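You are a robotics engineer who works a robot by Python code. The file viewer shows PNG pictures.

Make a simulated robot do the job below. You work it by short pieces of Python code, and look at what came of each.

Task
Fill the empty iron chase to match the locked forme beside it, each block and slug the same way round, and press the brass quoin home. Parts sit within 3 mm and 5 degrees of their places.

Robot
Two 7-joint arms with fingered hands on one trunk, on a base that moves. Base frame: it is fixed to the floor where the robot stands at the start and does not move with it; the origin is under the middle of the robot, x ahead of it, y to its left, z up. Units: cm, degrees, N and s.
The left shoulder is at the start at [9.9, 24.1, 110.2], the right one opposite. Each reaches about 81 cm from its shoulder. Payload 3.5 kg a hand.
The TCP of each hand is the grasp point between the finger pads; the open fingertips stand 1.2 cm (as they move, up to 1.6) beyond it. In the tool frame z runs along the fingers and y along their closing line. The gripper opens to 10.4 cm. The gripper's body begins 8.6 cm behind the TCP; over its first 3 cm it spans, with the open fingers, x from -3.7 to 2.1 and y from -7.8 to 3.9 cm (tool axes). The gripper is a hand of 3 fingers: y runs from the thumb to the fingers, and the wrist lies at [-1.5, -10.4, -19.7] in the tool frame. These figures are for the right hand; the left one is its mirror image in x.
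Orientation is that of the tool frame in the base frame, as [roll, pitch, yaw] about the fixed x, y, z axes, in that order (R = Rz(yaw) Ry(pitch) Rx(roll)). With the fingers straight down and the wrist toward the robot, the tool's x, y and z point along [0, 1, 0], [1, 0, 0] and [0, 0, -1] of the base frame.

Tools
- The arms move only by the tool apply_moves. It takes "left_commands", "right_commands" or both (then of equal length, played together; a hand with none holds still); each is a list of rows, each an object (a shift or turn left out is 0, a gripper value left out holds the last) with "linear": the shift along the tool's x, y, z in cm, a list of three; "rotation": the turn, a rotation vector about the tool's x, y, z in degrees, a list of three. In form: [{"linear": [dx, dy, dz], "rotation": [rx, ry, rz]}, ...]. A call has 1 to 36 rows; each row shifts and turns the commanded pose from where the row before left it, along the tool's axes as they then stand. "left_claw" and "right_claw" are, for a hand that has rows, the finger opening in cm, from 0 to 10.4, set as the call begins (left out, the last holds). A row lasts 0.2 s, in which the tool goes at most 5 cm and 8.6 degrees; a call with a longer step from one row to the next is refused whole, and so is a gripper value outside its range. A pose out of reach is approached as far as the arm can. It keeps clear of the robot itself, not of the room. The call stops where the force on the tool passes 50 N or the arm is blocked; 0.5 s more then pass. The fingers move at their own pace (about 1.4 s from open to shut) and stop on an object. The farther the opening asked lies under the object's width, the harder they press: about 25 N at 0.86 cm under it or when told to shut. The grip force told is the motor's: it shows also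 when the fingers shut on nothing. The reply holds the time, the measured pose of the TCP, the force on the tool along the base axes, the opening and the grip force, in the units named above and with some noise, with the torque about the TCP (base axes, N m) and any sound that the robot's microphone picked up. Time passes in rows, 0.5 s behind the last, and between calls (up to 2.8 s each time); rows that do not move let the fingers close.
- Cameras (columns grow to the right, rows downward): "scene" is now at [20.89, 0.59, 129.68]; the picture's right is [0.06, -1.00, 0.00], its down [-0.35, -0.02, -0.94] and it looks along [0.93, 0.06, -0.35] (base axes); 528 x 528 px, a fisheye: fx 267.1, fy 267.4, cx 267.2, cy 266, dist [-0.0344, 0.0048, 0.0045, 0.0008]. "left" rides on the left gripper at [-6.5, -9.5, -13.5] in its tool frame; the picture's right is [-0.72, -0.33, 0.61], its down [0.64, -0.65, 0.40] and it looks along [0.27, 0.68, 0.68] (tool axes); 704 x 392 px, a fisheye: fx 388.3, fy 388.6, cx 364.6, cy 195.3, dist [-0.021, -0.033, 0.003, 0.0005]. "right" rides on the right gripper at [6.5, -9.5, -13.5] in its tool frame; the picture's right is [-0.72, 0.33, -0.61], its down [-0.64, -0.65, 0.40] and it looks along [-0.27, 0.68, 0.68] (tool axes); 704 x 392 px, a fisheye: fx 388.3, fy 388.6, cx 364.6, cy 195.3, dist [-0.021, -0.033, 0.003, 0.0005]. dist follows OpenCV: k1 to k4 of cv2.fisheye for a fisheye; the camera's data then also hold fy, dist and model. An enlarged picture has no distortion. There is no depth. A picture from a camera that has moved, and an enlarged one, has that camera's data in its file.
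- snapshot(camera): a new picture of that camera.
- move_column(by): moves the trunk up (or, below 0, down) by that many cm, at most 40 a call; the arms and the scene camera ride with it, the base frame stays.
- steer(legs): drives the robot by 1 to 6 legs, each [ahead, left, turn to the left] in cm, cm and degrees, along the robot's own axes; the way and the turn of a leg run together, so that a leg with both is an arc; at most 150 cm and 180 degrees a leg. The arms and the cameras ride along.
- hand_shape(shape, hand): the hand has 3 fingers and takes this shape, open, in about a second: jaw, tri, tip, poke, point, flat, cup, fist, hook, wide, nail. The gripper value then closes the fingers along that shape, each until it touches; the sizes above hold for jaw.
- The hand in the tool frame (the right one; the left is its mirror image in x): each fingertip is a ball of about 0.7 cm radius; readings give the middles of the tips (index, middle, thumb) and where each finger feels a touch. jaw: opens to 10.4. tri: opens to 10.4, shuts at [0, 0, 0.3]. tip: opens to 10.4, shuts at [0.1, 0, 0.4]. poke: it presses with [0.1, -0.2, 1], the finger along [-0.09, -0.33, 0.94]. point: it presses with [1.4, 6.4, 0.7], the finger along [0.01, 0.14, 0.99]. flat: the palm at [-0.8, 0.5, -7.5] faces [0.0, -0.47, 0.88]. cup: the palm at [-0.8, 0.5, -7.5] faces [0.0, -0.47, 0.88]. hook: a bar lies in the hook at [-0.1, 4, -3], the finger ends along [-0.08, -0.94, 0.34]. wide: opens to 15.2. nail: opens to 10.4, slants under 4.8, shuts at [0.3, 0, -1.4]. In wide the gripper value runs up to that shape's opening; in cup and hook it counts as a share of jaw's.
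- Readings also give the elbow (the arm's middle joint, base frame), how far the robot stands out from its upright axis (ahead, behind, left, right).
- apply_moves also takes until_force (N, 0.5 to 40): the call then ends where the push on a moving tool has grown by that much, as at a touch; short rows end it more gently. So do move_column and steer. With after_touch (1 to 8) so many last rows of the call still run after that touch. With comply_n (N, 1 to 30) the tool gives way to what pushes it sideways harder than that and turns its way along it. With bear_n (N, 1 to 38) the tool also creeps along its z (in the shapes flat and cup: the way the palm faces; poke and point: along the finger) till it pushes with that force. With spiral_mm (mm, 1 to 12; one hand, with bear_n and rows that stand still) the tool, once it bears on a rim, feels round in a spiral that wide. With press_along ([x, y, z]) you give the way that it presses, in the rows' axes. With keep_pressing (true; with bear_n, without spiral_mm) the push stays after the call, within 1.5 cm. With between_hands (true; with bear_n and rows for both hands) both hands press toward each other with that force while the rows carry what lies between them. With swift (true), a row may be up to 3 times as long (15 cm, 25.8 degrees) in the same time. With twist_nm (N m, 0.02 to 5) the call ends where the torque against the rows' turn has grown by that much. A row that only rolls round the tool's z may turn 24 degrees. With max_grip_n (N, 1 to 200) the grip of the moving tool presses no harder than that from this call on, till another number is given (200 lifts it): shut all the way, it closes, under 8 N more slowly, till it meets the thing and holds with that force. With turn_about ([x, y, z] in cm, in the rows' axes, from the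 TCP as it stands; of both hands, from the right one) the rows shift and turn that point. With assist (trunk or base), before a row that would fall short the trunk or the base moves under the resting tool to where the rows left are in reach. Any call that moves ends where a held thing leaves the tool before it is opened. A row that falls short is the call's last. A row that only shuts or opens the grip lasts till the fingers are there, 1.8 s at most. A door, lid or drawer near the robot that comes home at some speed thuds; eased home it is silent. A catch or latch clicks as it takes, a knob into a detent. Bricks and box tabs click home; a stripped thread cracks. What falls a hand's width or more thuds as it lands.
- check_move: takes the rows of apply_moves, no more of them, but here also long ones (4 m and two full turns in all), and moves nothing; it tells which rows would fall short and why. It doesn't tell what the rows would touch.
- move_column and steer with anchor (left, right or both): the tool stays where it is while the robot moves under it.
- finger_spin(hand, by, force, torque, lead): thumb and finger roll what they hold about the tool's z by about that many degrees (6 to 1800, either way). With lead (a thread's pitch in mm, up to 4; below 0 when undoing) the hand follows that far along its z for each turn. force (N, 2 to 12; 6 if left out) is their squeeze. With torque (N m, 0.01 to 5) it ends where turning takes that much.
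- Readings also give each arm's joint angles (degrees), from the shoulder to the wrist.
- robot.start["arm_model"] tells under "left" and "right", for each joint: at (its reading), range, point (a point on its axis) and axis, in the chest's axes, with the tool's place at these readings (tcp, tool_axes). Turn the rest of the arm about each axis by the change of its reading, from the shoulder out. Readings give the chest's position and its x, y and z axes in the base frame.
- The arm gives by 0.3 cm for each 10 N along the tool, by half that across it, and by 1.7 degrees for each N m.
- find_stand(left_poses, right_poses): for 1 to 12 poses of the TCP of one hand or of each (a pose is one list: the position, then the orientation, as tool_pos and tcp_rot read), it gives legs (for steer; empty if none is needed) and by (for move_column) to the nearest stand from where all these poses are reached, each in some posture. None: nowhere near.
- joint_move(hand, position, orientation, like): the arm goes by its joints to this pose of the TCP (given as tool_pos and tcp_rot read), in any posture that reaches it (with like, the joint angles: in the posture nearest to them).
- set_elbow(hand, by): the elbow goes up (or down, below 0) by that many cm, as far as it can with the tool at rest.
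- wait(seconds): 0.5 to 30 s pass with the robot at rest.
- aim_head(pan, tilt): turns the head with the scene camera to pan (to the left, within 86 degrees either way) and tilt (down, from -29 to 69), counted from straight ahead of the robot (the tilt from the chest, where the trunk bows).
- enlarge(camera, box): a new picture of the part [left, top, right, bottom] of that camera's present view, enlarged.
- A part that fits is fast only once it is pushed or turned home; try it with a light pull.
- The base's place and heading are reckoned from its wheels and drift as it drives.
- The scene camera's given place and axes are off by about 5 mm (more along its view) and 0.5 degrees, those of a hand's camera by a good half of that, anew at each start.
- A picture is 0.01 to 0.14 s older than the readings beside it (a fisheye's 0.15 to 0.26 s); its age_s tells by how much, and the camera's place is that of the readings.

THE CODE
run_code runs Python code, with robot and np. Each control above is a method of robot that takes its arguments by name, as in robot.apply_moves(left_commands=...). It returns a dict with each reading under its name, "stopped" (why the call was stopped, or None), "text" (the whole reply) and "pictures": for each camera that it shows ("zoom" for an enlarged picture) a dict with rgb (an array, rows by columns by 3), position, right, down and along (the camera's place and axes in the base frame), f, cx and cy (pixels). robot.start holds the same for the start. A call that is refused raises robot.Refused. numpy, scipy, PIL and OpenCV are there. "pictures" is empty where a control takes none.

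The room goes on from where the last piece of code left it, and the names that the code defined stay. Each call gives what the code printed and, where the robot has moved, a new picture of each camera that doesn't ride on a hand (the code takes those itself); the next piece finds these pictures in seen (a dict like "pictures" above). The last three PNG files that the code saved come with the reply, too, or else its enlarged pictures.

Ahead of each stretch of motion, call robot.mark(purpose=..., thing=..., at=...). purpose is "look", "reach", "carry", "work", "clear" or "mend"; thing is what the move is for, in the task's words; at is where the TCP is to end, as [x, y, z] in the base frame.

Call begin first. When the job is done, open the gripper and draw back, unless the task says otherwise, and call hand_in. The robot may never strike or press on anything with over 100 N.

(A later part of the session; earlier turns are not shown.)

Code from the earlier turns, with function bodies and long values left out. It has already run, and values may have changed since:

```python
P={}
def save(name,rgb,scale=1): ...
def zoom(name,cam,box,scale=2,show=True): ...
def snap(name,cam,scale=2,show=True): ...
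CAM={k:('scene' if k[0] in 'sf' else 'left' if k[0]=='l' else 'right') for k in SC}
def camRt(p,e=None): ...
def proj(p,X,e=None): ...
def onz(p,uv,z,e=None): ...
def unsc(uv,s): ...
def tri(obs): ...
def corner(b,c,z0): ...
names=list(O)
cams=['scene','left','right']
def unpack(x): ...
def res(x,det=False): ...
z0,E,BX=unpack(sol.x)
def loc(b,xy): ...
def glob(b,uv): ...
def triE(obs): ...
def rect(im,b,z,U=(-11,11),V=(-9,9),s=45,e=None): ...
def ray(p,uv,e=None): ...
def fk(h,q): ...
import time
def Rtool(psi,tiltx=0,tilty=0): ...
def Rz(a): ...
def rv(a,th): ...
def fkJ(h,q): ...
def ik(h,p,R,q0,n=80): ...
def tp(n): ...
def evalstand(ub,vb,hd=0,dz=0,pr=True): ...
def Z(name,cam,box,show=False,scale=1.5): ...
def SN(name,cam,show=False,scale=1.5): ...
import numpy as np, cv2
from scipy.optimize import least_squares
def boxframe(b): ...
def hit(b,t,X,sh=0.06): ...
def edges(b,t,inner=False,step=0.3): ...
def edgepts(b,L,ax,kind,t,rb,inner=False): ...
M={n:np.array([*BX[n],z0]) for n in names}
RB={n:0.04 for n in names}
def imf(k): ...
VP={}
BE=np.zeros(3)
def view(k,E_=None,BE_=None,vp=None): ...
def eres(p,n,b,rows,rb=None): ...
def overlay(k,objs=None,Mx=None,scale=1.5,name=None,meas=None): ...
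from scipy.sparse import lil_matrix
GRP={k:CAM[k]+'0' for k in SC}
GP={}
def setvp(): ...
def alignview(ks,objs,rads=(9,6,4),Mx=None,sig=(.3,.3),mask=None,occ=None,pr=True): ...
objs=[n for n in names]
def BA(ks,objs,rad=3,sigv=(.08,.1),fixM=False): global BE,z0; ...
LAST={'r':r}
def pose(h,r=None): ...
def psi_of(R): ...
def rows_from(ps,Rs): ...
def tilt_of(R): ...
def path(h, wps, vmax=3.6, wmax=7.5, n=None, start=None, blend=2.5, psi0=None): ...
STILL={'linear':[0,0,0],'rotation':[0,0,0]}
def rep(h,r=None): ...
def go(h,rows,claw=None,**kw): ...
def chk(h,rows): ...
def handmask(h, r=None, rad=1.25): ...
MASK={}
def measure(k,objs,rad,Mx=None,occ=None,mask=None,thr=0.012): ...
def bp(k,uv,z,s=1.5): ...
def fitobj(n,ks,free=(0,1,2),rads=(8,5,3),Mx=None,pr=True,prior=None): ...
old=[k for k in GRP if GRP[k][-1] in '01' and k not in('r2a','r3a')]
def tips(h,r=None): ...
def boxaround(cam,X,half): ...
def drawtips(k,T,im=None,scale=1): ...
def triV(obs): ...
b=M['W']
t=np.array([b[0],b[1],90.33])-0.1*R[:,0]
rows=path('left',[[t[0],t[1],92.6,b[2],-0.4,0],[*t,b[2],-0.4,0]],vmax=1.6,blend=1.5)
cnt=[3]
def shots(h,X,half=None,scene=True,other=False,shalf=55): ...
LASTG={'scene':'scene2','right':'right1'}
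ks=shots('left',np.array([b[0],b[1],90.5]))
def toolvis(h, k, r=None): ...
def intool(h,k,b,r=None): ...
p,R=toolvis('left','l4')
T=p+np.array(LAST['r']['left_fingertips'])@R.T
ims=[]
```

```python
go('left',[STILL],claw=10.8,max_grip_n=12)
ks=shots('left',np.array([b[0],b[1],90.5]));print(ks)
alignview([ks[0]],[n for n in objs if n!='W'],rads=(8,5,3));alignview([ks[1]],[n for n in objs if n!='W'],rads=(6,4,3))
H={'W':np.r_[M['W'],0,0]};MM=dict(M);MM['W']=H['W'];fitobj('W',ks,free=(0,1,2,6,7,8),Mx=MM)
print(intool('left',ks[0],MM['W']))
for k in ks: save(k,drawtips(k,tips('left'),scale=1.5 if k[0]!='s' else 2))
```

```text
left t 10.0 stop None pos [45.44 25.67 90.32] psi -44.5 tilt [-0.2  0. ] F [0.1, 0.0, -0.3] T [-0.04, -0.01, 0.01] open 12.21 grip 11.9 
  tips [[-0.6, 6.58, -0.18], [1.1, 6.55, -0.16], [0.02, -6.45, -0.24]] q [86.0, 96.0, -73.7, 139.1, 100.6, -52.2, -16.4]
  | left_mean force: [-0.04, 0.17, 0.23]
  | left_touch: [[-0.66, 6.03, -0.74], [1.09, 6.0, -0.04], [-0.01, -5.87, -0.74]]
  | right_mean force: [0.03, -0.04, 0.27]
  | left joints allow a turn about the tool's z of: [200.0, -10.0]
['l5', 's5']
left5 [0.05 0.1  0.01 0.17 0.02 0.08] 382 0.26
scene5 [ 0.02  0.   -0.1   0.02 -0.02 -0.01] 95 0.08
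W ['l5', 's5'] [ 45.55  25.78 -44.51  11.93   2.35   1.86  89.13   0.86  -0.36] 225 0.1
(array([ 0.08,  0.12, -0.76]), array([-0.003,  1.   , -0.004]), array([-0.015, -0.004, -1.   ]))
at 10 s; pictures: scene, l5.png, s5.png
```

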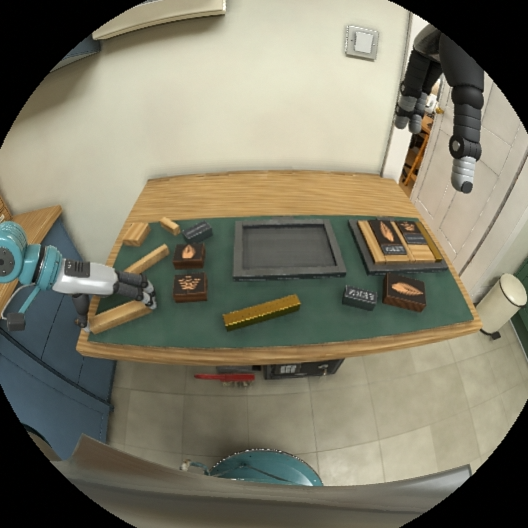

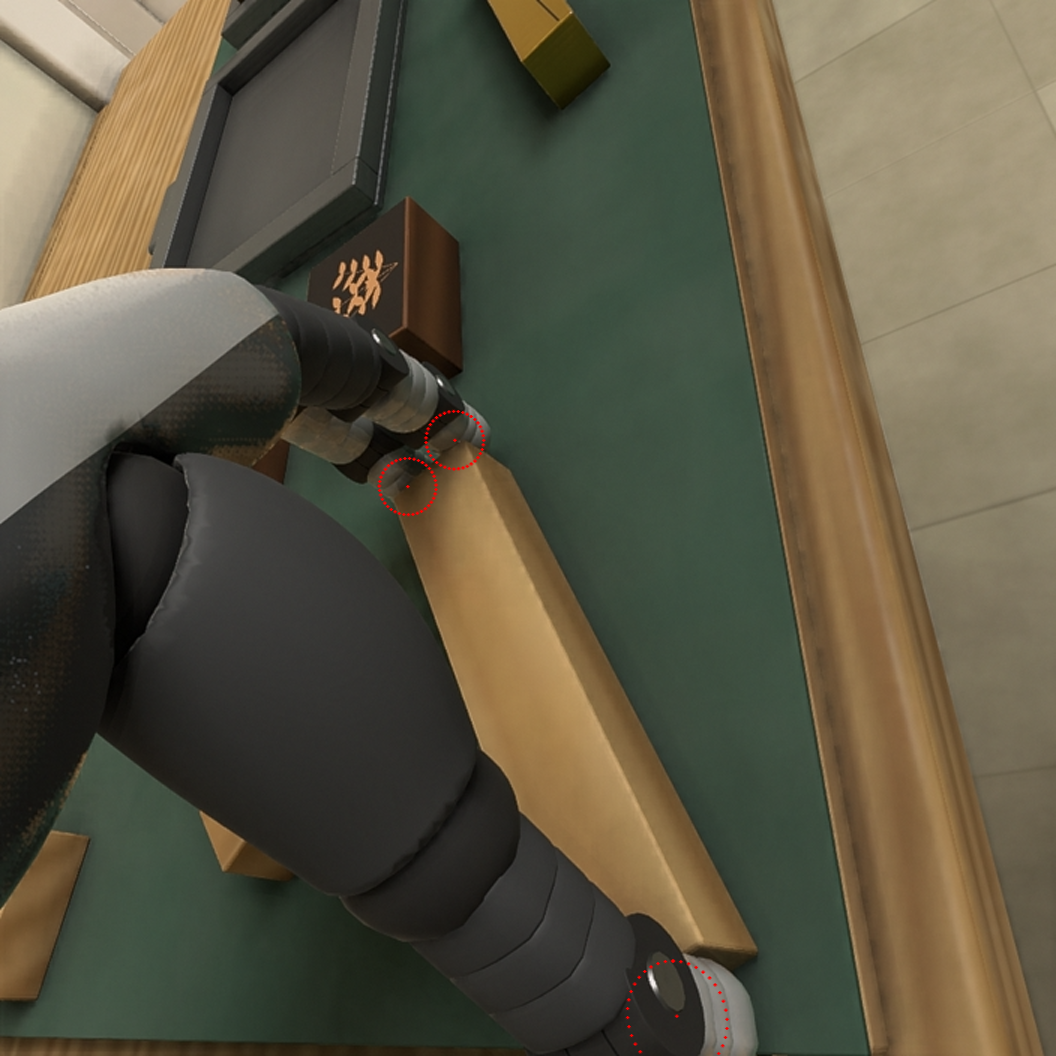

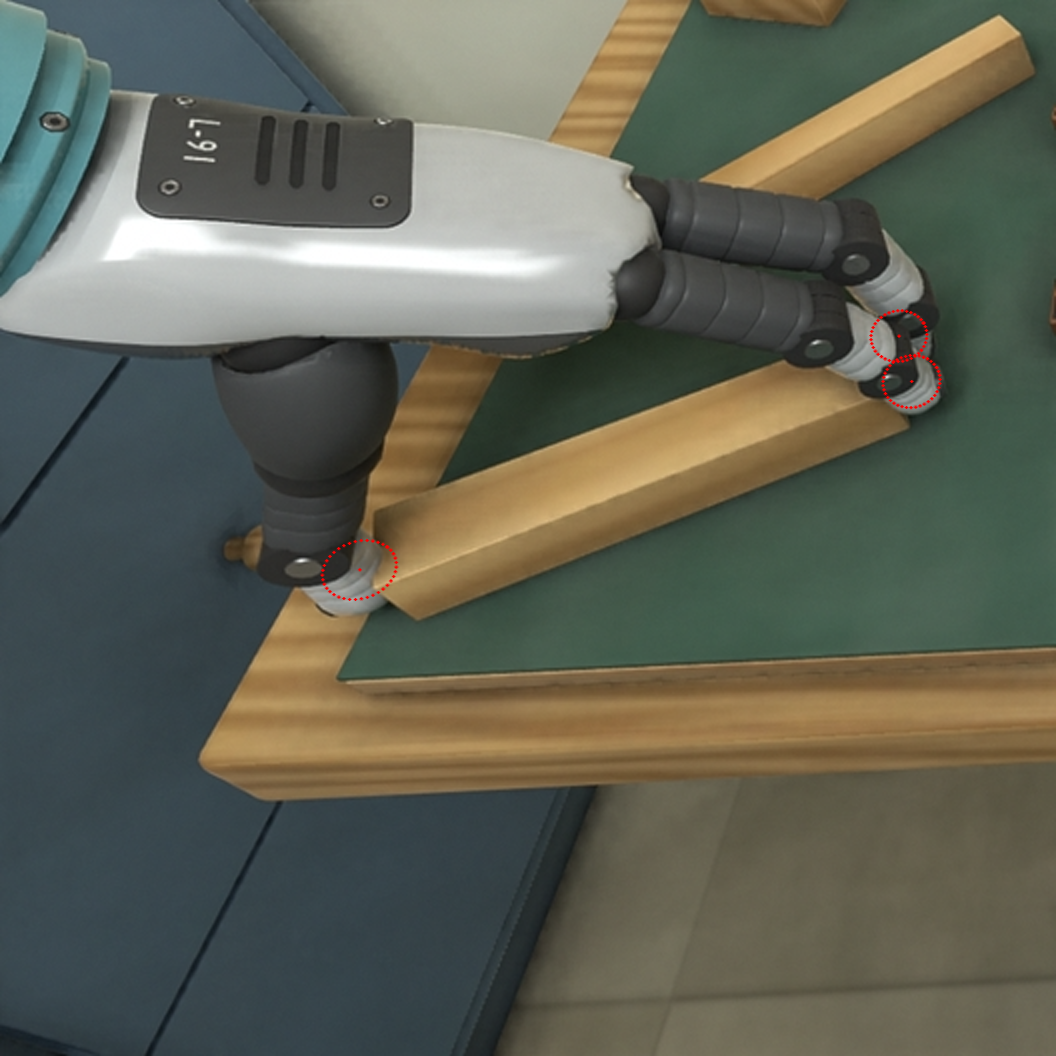

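```python
CF=np.array([70.25,3.30,-69.2]);A=CF[2]+90
def cg(u,v): return glob(CF,(u,v))
R=Rtool(A);xy=cg(-7.1,0)-0.08*R[:2,0]-0.1*R[:2,1]
p,_=pose('left')
rows=path('left',[[p[0]+0.3,p[1],95.5,-44.5,-0.2,0],[*xy,96,A,0,0],[*xy,92.3,A,0,0]],vmax=3.2,wmax=7,blend=3);chk('left',rows)
robot.mark(purpose='carry',thing='wide wooden furniture',at=[*map(float,xy),90.9])
go('left',rows);print(xy)
ks=shots('left',np.array([*cg(-6,0),91]),other='right',shalf=60);print(ks)
for k in ks: save(k,P[k]['rgb'],1.5 if k[0]!='s' else 2)
```

```text
14 every row is in reach
left fingertips at the last pose, as now bent (base frame): [[73.9, 11.6, 92.7], [73.3, 13.2, 92.6], [61.4, 7.6, 92.7]]
left t 13.0 stop None pos [67.72  9.78 92.39] psi 20.9 tilt [-0.1 -0.3] F [1.1, 0.4, -0.3] T [0.01, -0.01, -0.02] open 12.21 grip 11.9 
  tips [[-0.76, 6.6, -0.32], [1.1, 6.55, -0.16], [0.03, -6.42, -0.17]] q [100.2, 26.0, -83.1, 109.1, 52.3, -95.8, 88.0]
  | left_touch: [[-0.71, 6.11, -0.83], [1.11, 6.07, -0.12], [0.05, -5.95, -0.6]]
  | left joints allow a turn about the tool's z of: [170.0, -130.0]
[67.66366656  9.82696555]
['l6', 's6', 'r6']
at 13 s; pictures: scene, l6.png, s6.png, r6.png
```

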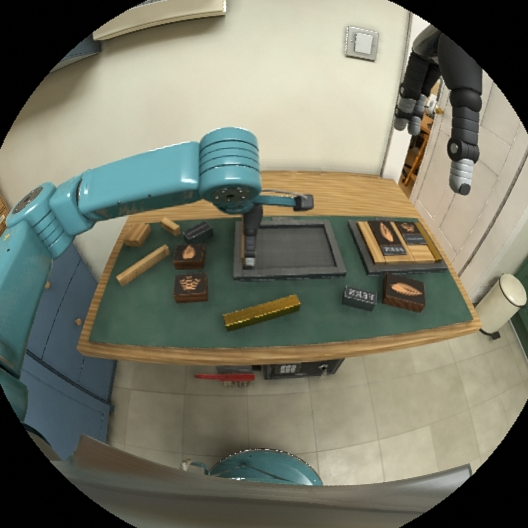

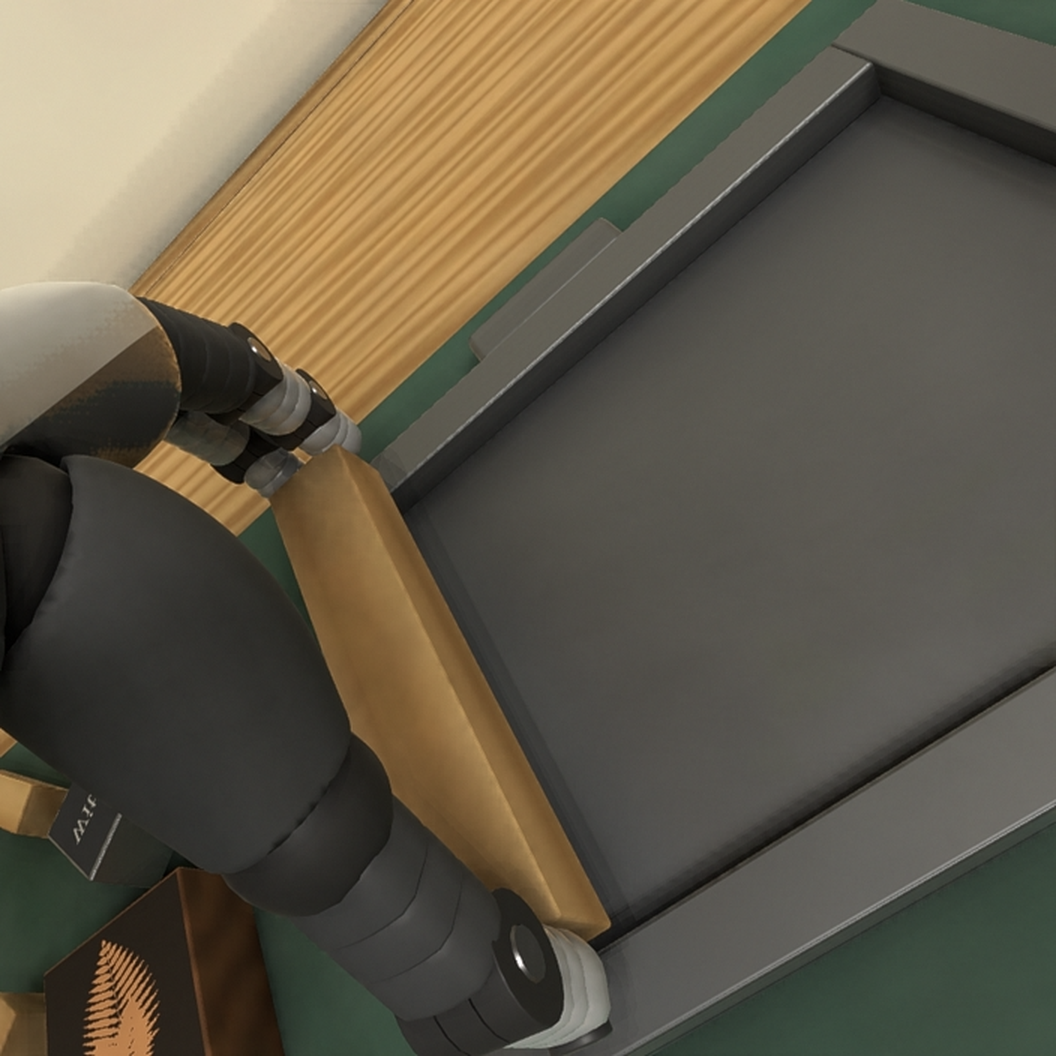

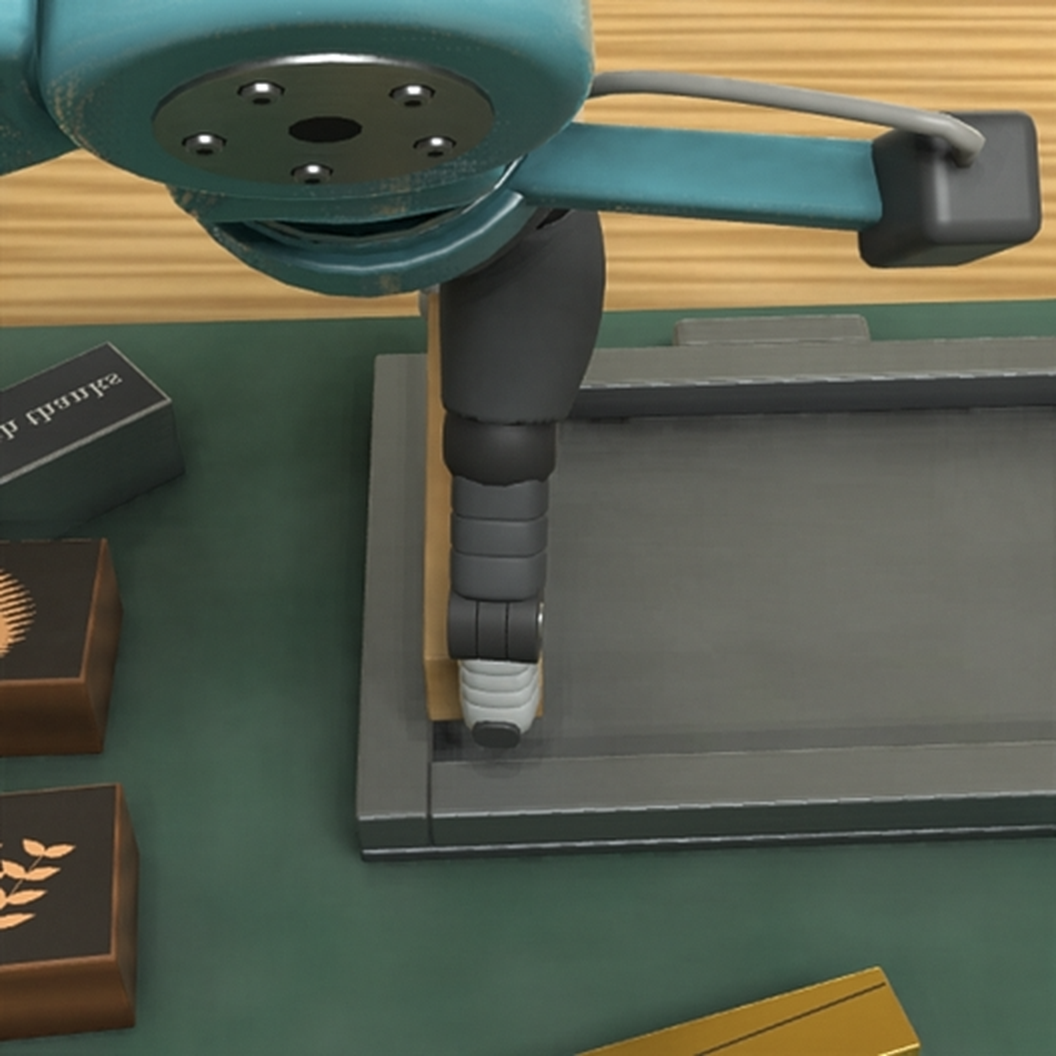

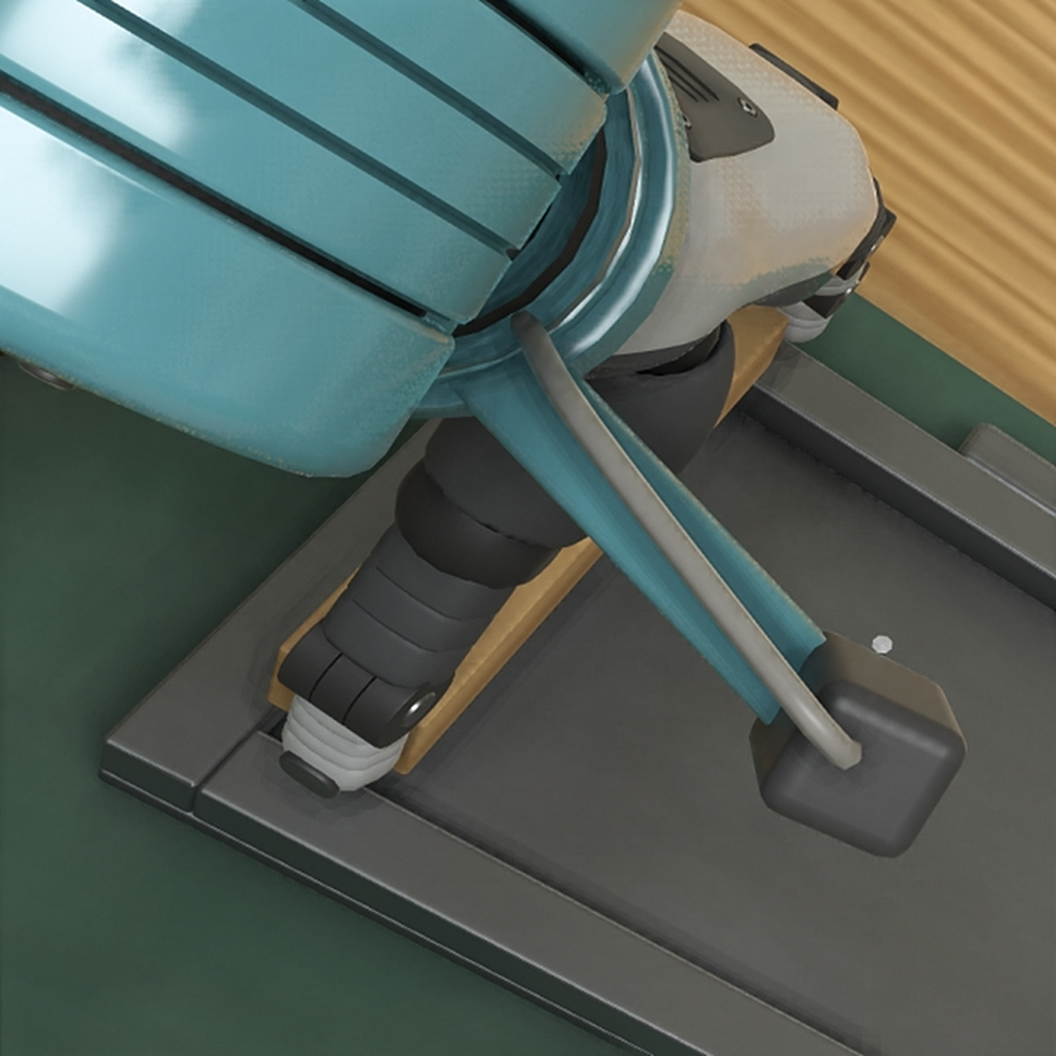

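```python
mk=handmask('left')
def addz(k,cam,X,half,g,show=False):
    Z(k,cam,boxaround(cam,np.array(X),half),show);GRP[k]=g;MASK[k]=mk;setvp()
addz('l6a','left',[*cg(-5.5,6),90.8],60,'left6');addz('l6b','left',[*cg(-5.5,-6),90.8],70,'left6');addz('l6c','left',[*cg(6,2),90.5],150,'left6')
for k in('l6a','l6b'):save(k,P[k]['rgb'],1.5)
del M['W']
objs=[n for n in objs if n!='W']
alignview(['l6','l6c'],objs,rads=(10,6,3));alignview(['s6'],objs,rads=(6,4,3));alignview(['r6'],objs,rads=(6,4,3),sig=(.1,.15))
overlay('l6c',objs)
```

```text
left6 [ 0.13  0.21 -0.09 -0.5   0.53  0.17] 560 0.28
scene6 [-0.19 -0.15 -0.17  0.21 -0.18 -0.05] 429 0.34
right6 [ 1.08  0.01  0.25  0.16  1.16 -0.01] 143 0.18
at 13 s; pictures: l6a.png, l6b.png, l6c_o.png
```

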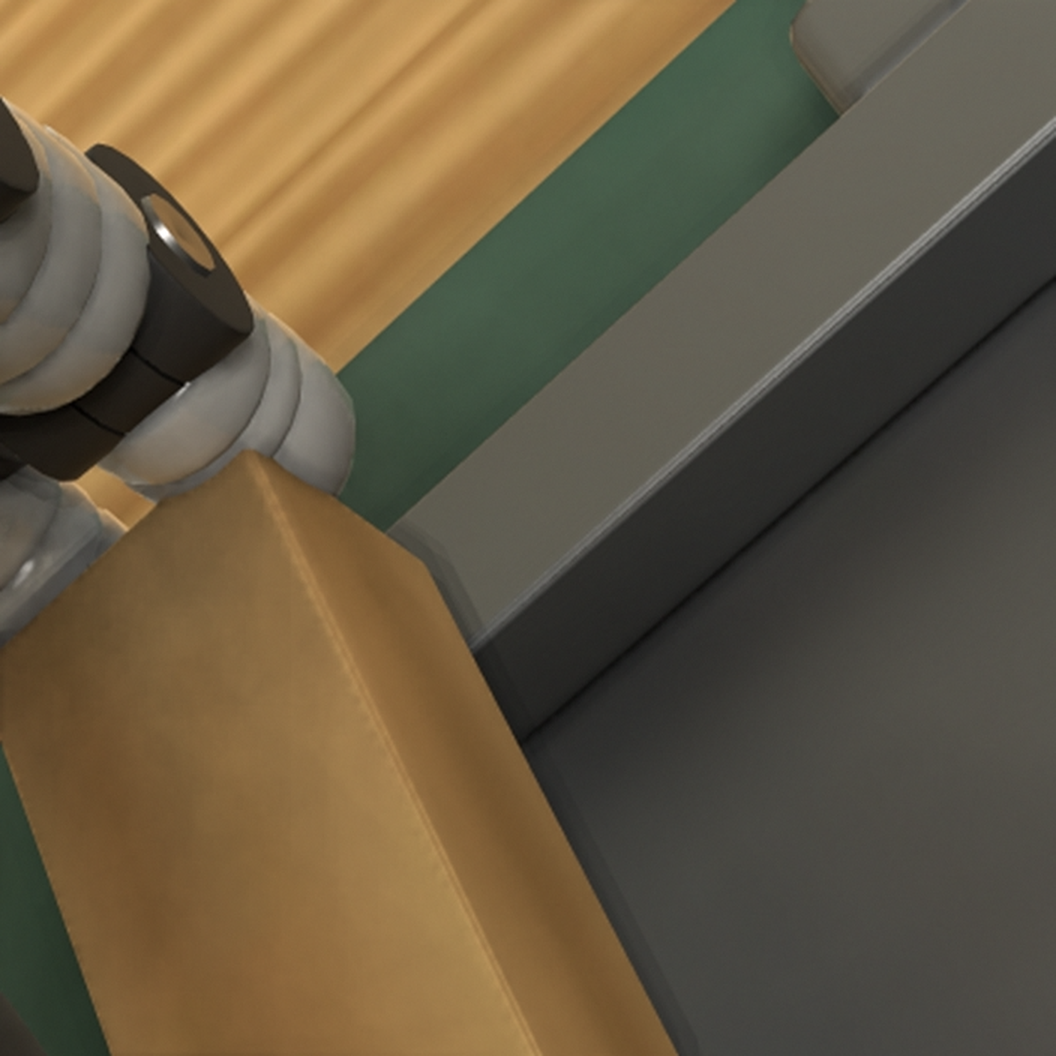

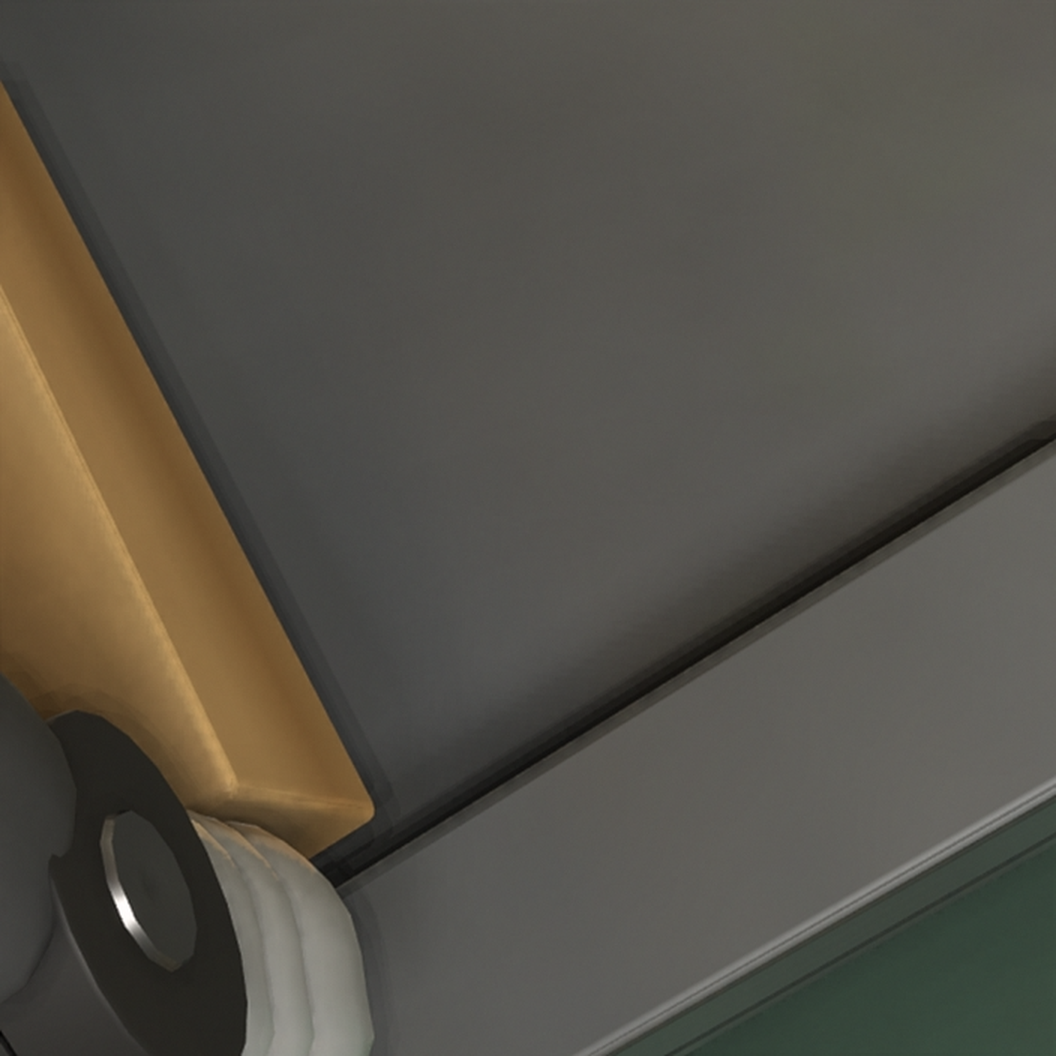

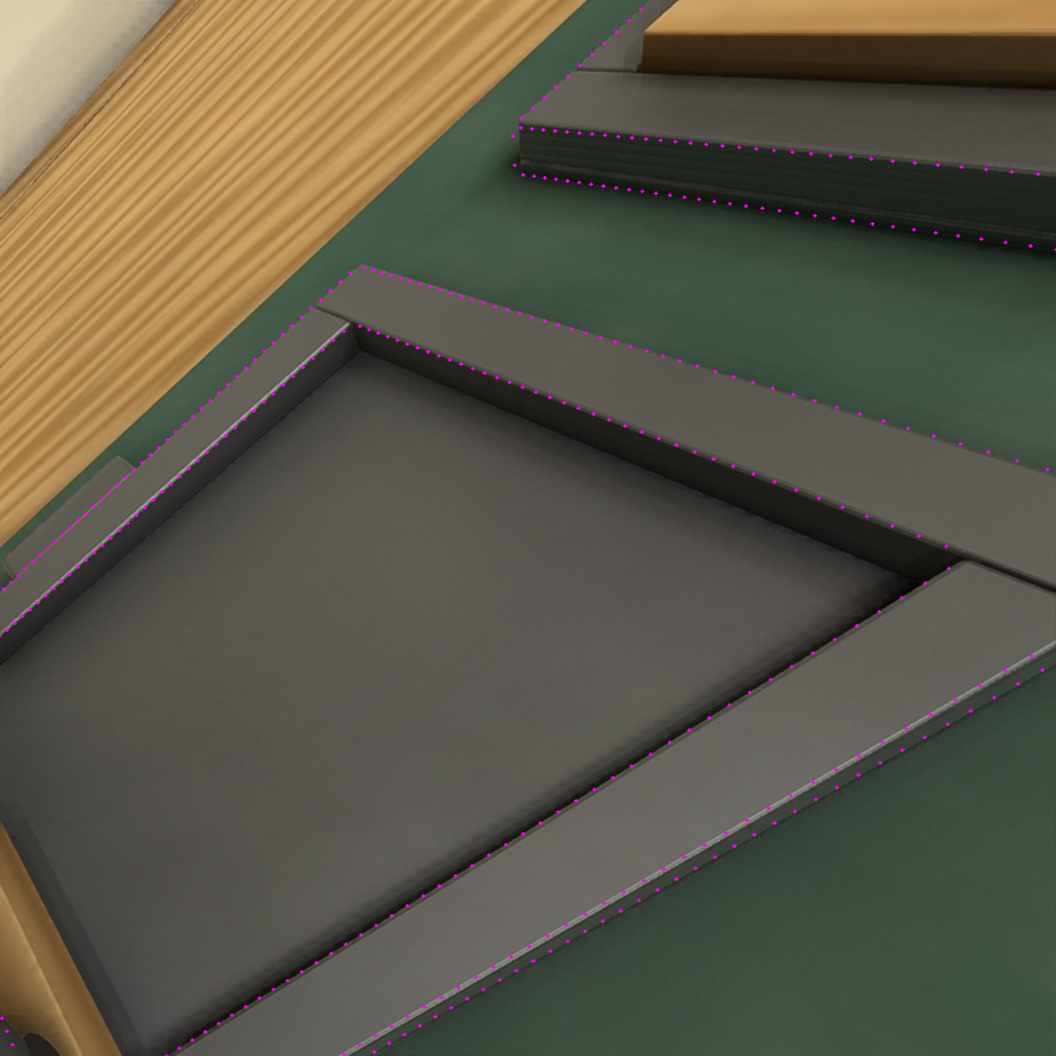

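```python
for n in RB: RB[n]=0.06
RB['C']=RB['Ci']=RB['R']=0.07
_m2=measure
def measure(k,objs,rad,Mx=None,occ=None,mask=None,thr=0.012):
    o=_m2(k,objs,rad,Mx,occ,mask,thr)
    for n,rows in o.items():
        if n in('C','Ci','R'):
            rows[rows[:,4]==0,9]*=0.3
            rows[(rows[:,2]<0)&(rows[:,3]!=2),9]*=0.15
        elif n in 'FTDGB':
            rows[(rows[:,2]<0)&(rows[:,3]!=2),9]*=0.4
    return o
from scipy.optimize._numdiff import approx_derivative,group_columns
def BA2(oo,rad=3,sigv=(.09,.12),sub=2):
    global BE,z0
    ks=list(oo);ms={k:{n:r[::sub] for n,r in measure(k,oo[k],rad).items()} for k in ks}
    ob=sorted({n for k in ks for n in ms[k]}-{'Ci'});gs=sorted({GRP[k] for k in ks})
    x0=np.concatenate([[z0],BE]+[E[c] for c in cams]+[GP.get(g,np.zeros(6)) for g in gs]+[M[n][:6] for n in ob]+[[(M['C'][3]-M['Ci'][3])/2]])
    gi={g:22+6*i for i,g in enumerate(gs)};oi={n:22+6*len(gs)+6*i for i,n in enumerate(ob)};oi['Ci']=oi['C']
    def bx(x,n):
        b=np.array([*x[oi[n]:oi[n]+6],x[0]])
        if n=='Ci': b[3:5]-=2*x[-1]
        return b
    def f(x,sp=False):
        E_={c:x[4+6*i:10+6*i] for i,c in enumerate(cams)};r=[];cols=[]
        for k in ks:
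            p=view(k,E_,x[1:4],x[gi[GRP[k]]:gi[GRP[k]]+6]);ci=4+6*cams.index(CAM[k])
            for n,rows in ms[k].items():
                r.append(eres(p,n,bx(x,n),rows)/0.7)
                if sp: cols.append([0,1,2,3,len(x)-1,*range(ci,ci+6),*range(gi[GRP[k]],gi[GRP[k]]+6),*range(oi[n],oi[n]+6)])
        r=[np.sign(a)*np.sqrt(np.log1p(a*a))*0.6 for a in r]
        for i,c in enumerate(cams):
            r.append(E_[c]/((1 if c=='scene' else .6)*np.array([.4,.4,.6,.4,.4,.4])));cols.append(list(range(4+6*i,10+6*i)))
        for g in gs: r.append(x[gi[g]:gi[g]+6]/np.repeat(sigv,3));cols.append(list(range(gi[g],gi[g]+6)))
        r.append(x[1:4]/0.5);cols.append([1,2,3])
        if 'R' in oi: r.append((x[oi['R']+3:oi['R']+6]-x[oi['C']+3:oi['C']+6])/0.01);cols.append([*range(oi['R']+3,oi['R']+6),*range(oi['C']+3,oi['C']+6)])
        if sp:
            S=lil_matrix((sum(map(len,r)),len(x)));a=0
            for rr,cc in zip(r,cols): S[a:a+len(rr),cc]=1;a+=len(rr)
            return S
        return np.concatenate(r)
    S=f(x0,True).tocsr();gr=group_columns(S)
    jac=lambda x: approx_derivative(f,x,method='2-point',abs_step=1e-5,sparsity=(S,gr)).toarray()
    s=least_squares(f,x0,jac=jac,max_nfev=14);x=s.x
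    z0=x[0];BE=x[1:4]
    for i,c in enumerate(cams):E[c]=x[4+6*i:10+6*i]
    for g in gs:GP[g]=x[gi[g]:gi[g]+6]
    for n in ob+['Ci']:M[n]=bx(x,n)
    M['Rin'][[0,1,2,6]]=M['R'][[0,1,2,6]]
    setvp();sd=np.sqrt(np.diag(np.linalg.pinv(s.jac.T@s.jac)))
    print('z0',z0.round(2),'+-',sd[0].round(2),'BE',BE.round(2),'cost',round(s.cost),len(s.fun))
# add W back (as it lay) for the views in which it rested
M['W']=np.array([45.54,25.79,-44.29,11.93,2.35,1.86,z0])
GP['right6']=GP['right1'].copy();setvp()
oo={k:objs for k in old+['l2b','l6','l6a','l6b','l6c','s6']};oo.update({k:objs+['W'] for k in('l3a','s3','l4','s4')})
pW,RW=pose('left');Wh=np.array([*(pW+RW@[0.08,0.1,0])[:2],psi_of(RW),11.93,2.35,1.85,pW[2]+0.72-1.85])
def addocc(mk,b): return lambda p,X: mk(p,X)|hit(b,p['position'],X,0.25)
for k in('l6','l6a','l6b','l6c','s6','r6'):MASK[k]=addocc(mk,Wh)
t0=time.time();BA2(oo,5);BA2(oo,3);print(time.time()-t0)
for c in cams: print(c,E[c].round(2))
for g in GP: print(g,GP[g].round(2))
for n in names: print(n,M[n].round(2))
overlay('l6a',objs);overlay('l6b',objs)
```

```text
z0 89.07 +- 0.19 BE [-0.07  0.01  0.14] cost 352 8214
z0 89.08 +- 0.18 BE [-0.08  0.02  0.14] cost 277 8378
91.82010817527771
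scene [ 0.02 -0.11 -0.23  0.09 -0.25  0.31]
left [-0.02  0.18  0.38  0.12 -0.02 -0.08]
right [ 0.24  0.02 -0.04  0.09  0.06 -0.1 ]
left0 [-0.03 -0.   -0.03  0.07 -0.1   0.  ]
left1 [ 0.02 -0.01  0.03  0.06  0.02 -0.05]
right0 [ 0.02 -0.    0.01 -0.05  0.03 -0.06]
right1 [ 0.01  0.01 -0.01  0.07 -0.01  0.04]
scene0 [-0.    0.02  0.    0.05 -0.   -0.01]
scene1 [ 0.01 -0.03  0.02 -0.08  0.01  0.01]
left2 [ 0.1   0.01  0.07 -0.15  0.01  0.04]
scene2 [ 0.    0.   -0.02  0.01 -0.01  0.05]
left4 [0.01 0.06 0.05 0.03 0.02 0.03]
scene4 [ 0.01  0.01 -0.02  0.01 -0.02  0.  ]
left5 [0.05 0.1  0.01 0.17 0.02 0.08]
scene5 [ 0.02  0.   -0.1   0.02 -0.02 -0.01]
left6 [-0.11 -0.03 -0.1   0.01  0.05 -0.05]
scene6 [-0.03 -0.    0.01  0.02 -0.   -0.02]
right6 [-0.01  0.01  0.01  0.06 -0.    0.04]
W [ 45.54  25.83 -44.27  11.99   2.38   1.84  89.08]
N [ 57.07  28.23 -26.09  11.95   1.36   1.85  89.08]
Q [ 64.22  35.69 -79.88   4.46   5.56   1.85  89.08]
S [  68.77   29.1  -109.53    5.55    1.55    1.85   89.08]
T [ 68.13  21.49 -32.32   5.52   2.97   2.22  89.08]
D [ 61.84  19.89 -69.23   5.5    4.47   2.24  89.08]
G [ 55.29  16.07 -64.73   5.48   4.44   2.27  89.08]
K [ 54.61   3.02 -52.69  11.96   1.96   2.09  89.08]
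F [ 61.9  -11.68 -90.56   5.54   2.33   2.26  89.08]
B [ 65.66 -20.13 -90.41   7.91   5.54   2.29  89.08]
C [ 70.31   3.27 -69.23  20.07  15.05   1.46  89.08]
Ci [ 70.31   3.27 -69.23  17.12  12.1    1.46  89.08]
R [ 79.02 -19.67 -69.24  20.07  15.05   1.45  89.08]
at 13 s; pictures: l6a_o.png, l6b_o.png
```

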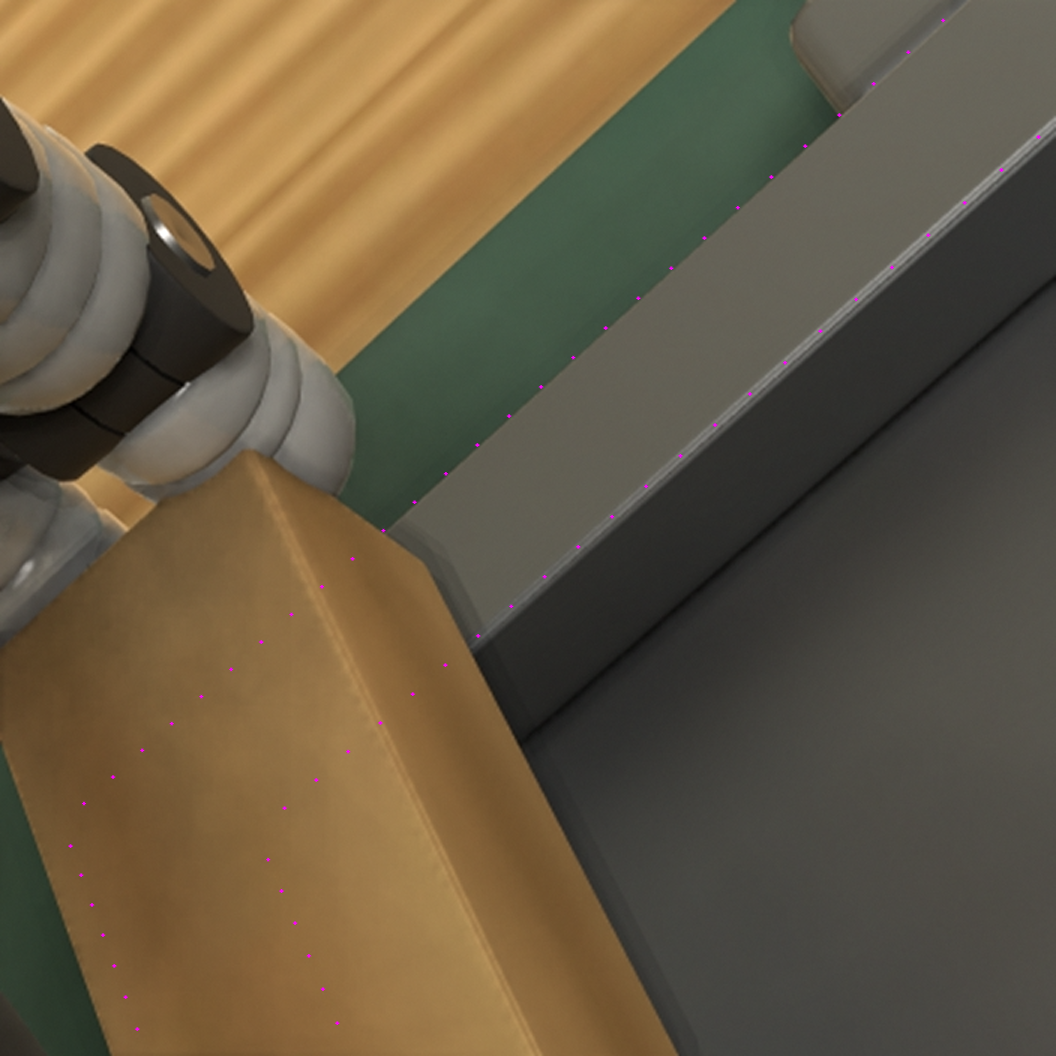

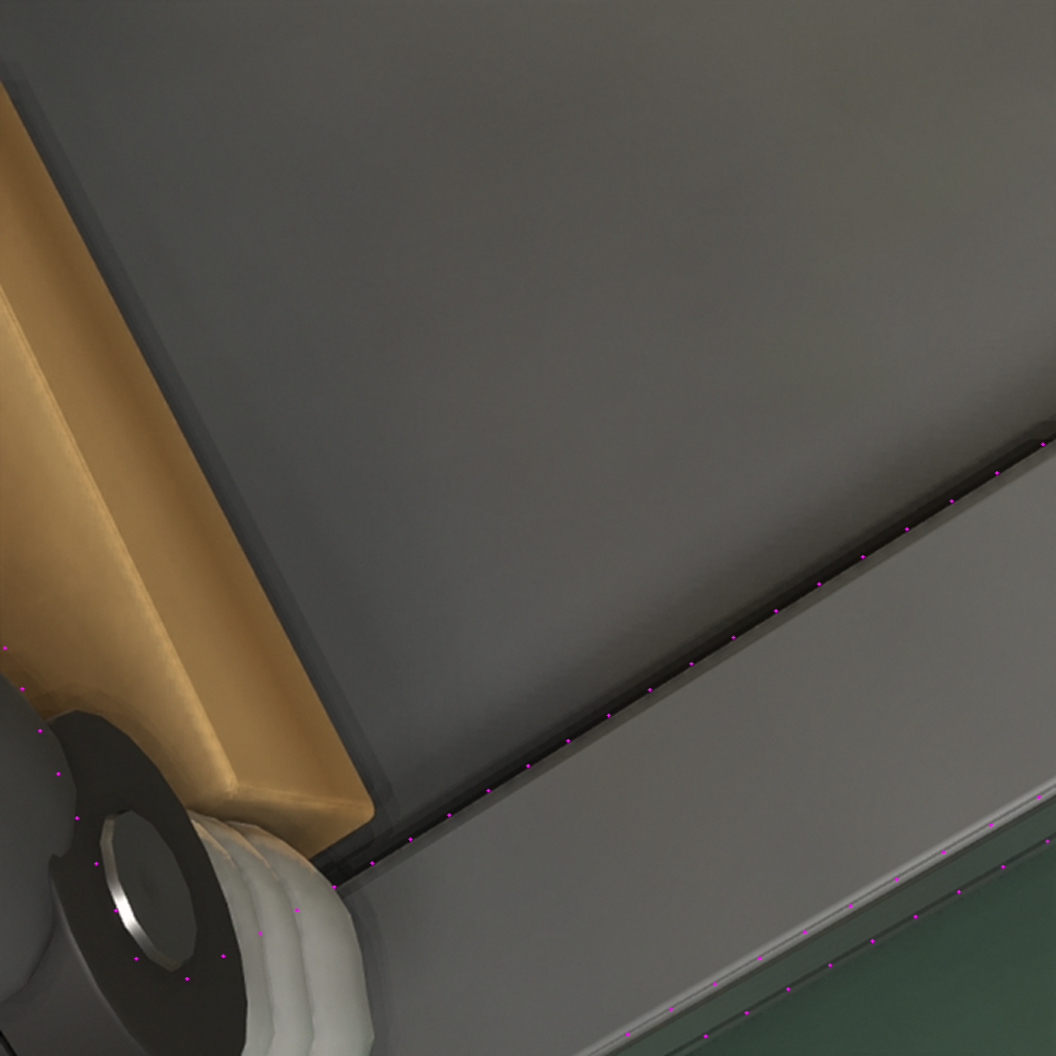

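```python
CF=M['C'][:3].copy();A=CF[2]+90;ZR=z0+M['C'][5]
Wsize=M['W'][3:6].copy();del M['W']
for k in('l6','l6a','l6b','l6c','s6','r6'):MASK[k]=mk
def heldfit(n,size,h,ks,ang,top=(0,0,-.7),init=None,rads=(10,6,3)):
    p,R=toolvis(h,ks[0]);c=p+R@np.array(top)
    MM=dict(M);MM[n]=np.array([c[0],c[1],psi_of(R)+ang,*size,c[2]-size[2],0,0]) if init is None else np.array(init,float)
    fitobj(n,ks,free=(0,1,2,6,7,8),Mx=MM,rads=rads,prior=[.3,.3,1,.15,1.5,1.5]);return MM
def inchase(b):
    c,R,hs=boxframe(b);out={}
    for sx in(-1,1):
        for sy in(-1,1):
            X=c+R@(hs*[sx,sy,-1]);print('  corner u,v',loc(CF,X).round(2),'above rim',(X[2]-ZR).round(2))
    print('  centre',loc(CF,c).round(2),'angle',round((b[2]-CF[2]+45)%90-45,2))
MM=heldfit('W',Wsize,'left',['l6','l6a','l6b'],0,top=(.08,.1,-.72));inchase(MM['W']);print(intool('left','l6',MM['W']))
MASK['r6']=addocc(mk,Wh);alignview(['r6'],['C','Ci'],rads=(4,3),sig=(.03,.03));MASK['r6']=mk
MM=heldfit('W',Wsize,'left',['l6','l6a','l6b','s6','r6'],0,init=MM['W'],rads=(4,3));inchase(MM['W']);print(intool('left','l6',MM['W']))
overlay('l6a',['W'],MM);overlay('l6b',['W'],MM);overlay('r6',['W','C','Ci'],MM)
```

```text
W ['l6', 'l6a', 'l6b'] [67.54 10.06 20.68 11.99  2.38  1.84 91.61  1.01 -0.29] 165 0.05
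  corner u,v [-6.16 -6.17] above rim 1.02
  corner u,v [-8.54 -6.17] above rim 1.06
  corner u,v [-6.14  5.81] above rim 1.08
  corner u,v [-8.52  5.82] above rim 1.12
  centre [-7.32 -0.18] angle -0.09
(array([ 0.25, -0.06, -0.9 ]), array([-0.004,  1.   , -0.003]), array([-0.021, -0.003, -1.   ]))
right6 [ 0.01  0.    0.01  0.08 -0.01  0.01] 142 0.13
W ['l6', 'l6a', 'l6b', 's6', 'r6'] [67.56 10.04 20.93 11.99  2.38  1.84 91.66  1.11  0.39] 194 0.07
  corner u,v [-6.12 -6.17] above rim 1.14
  corner u,v [-8.49 -6.17] above rim 1.18
  corner u,v [-6.15  5.82] above rim 1.06
  corner u,v [-8.52  5.81] above rim 1.1
  centre [-7.3  -0.17] angle 0.15
(array([ 0.22, -0.04, -0.95]), array([0.001, 1.   , 0.009]), array([-0.023,  0.009, -1.   ]))
at 13 s; pictures: l6a_o.png, l6b_o.png, r6_o.png
```

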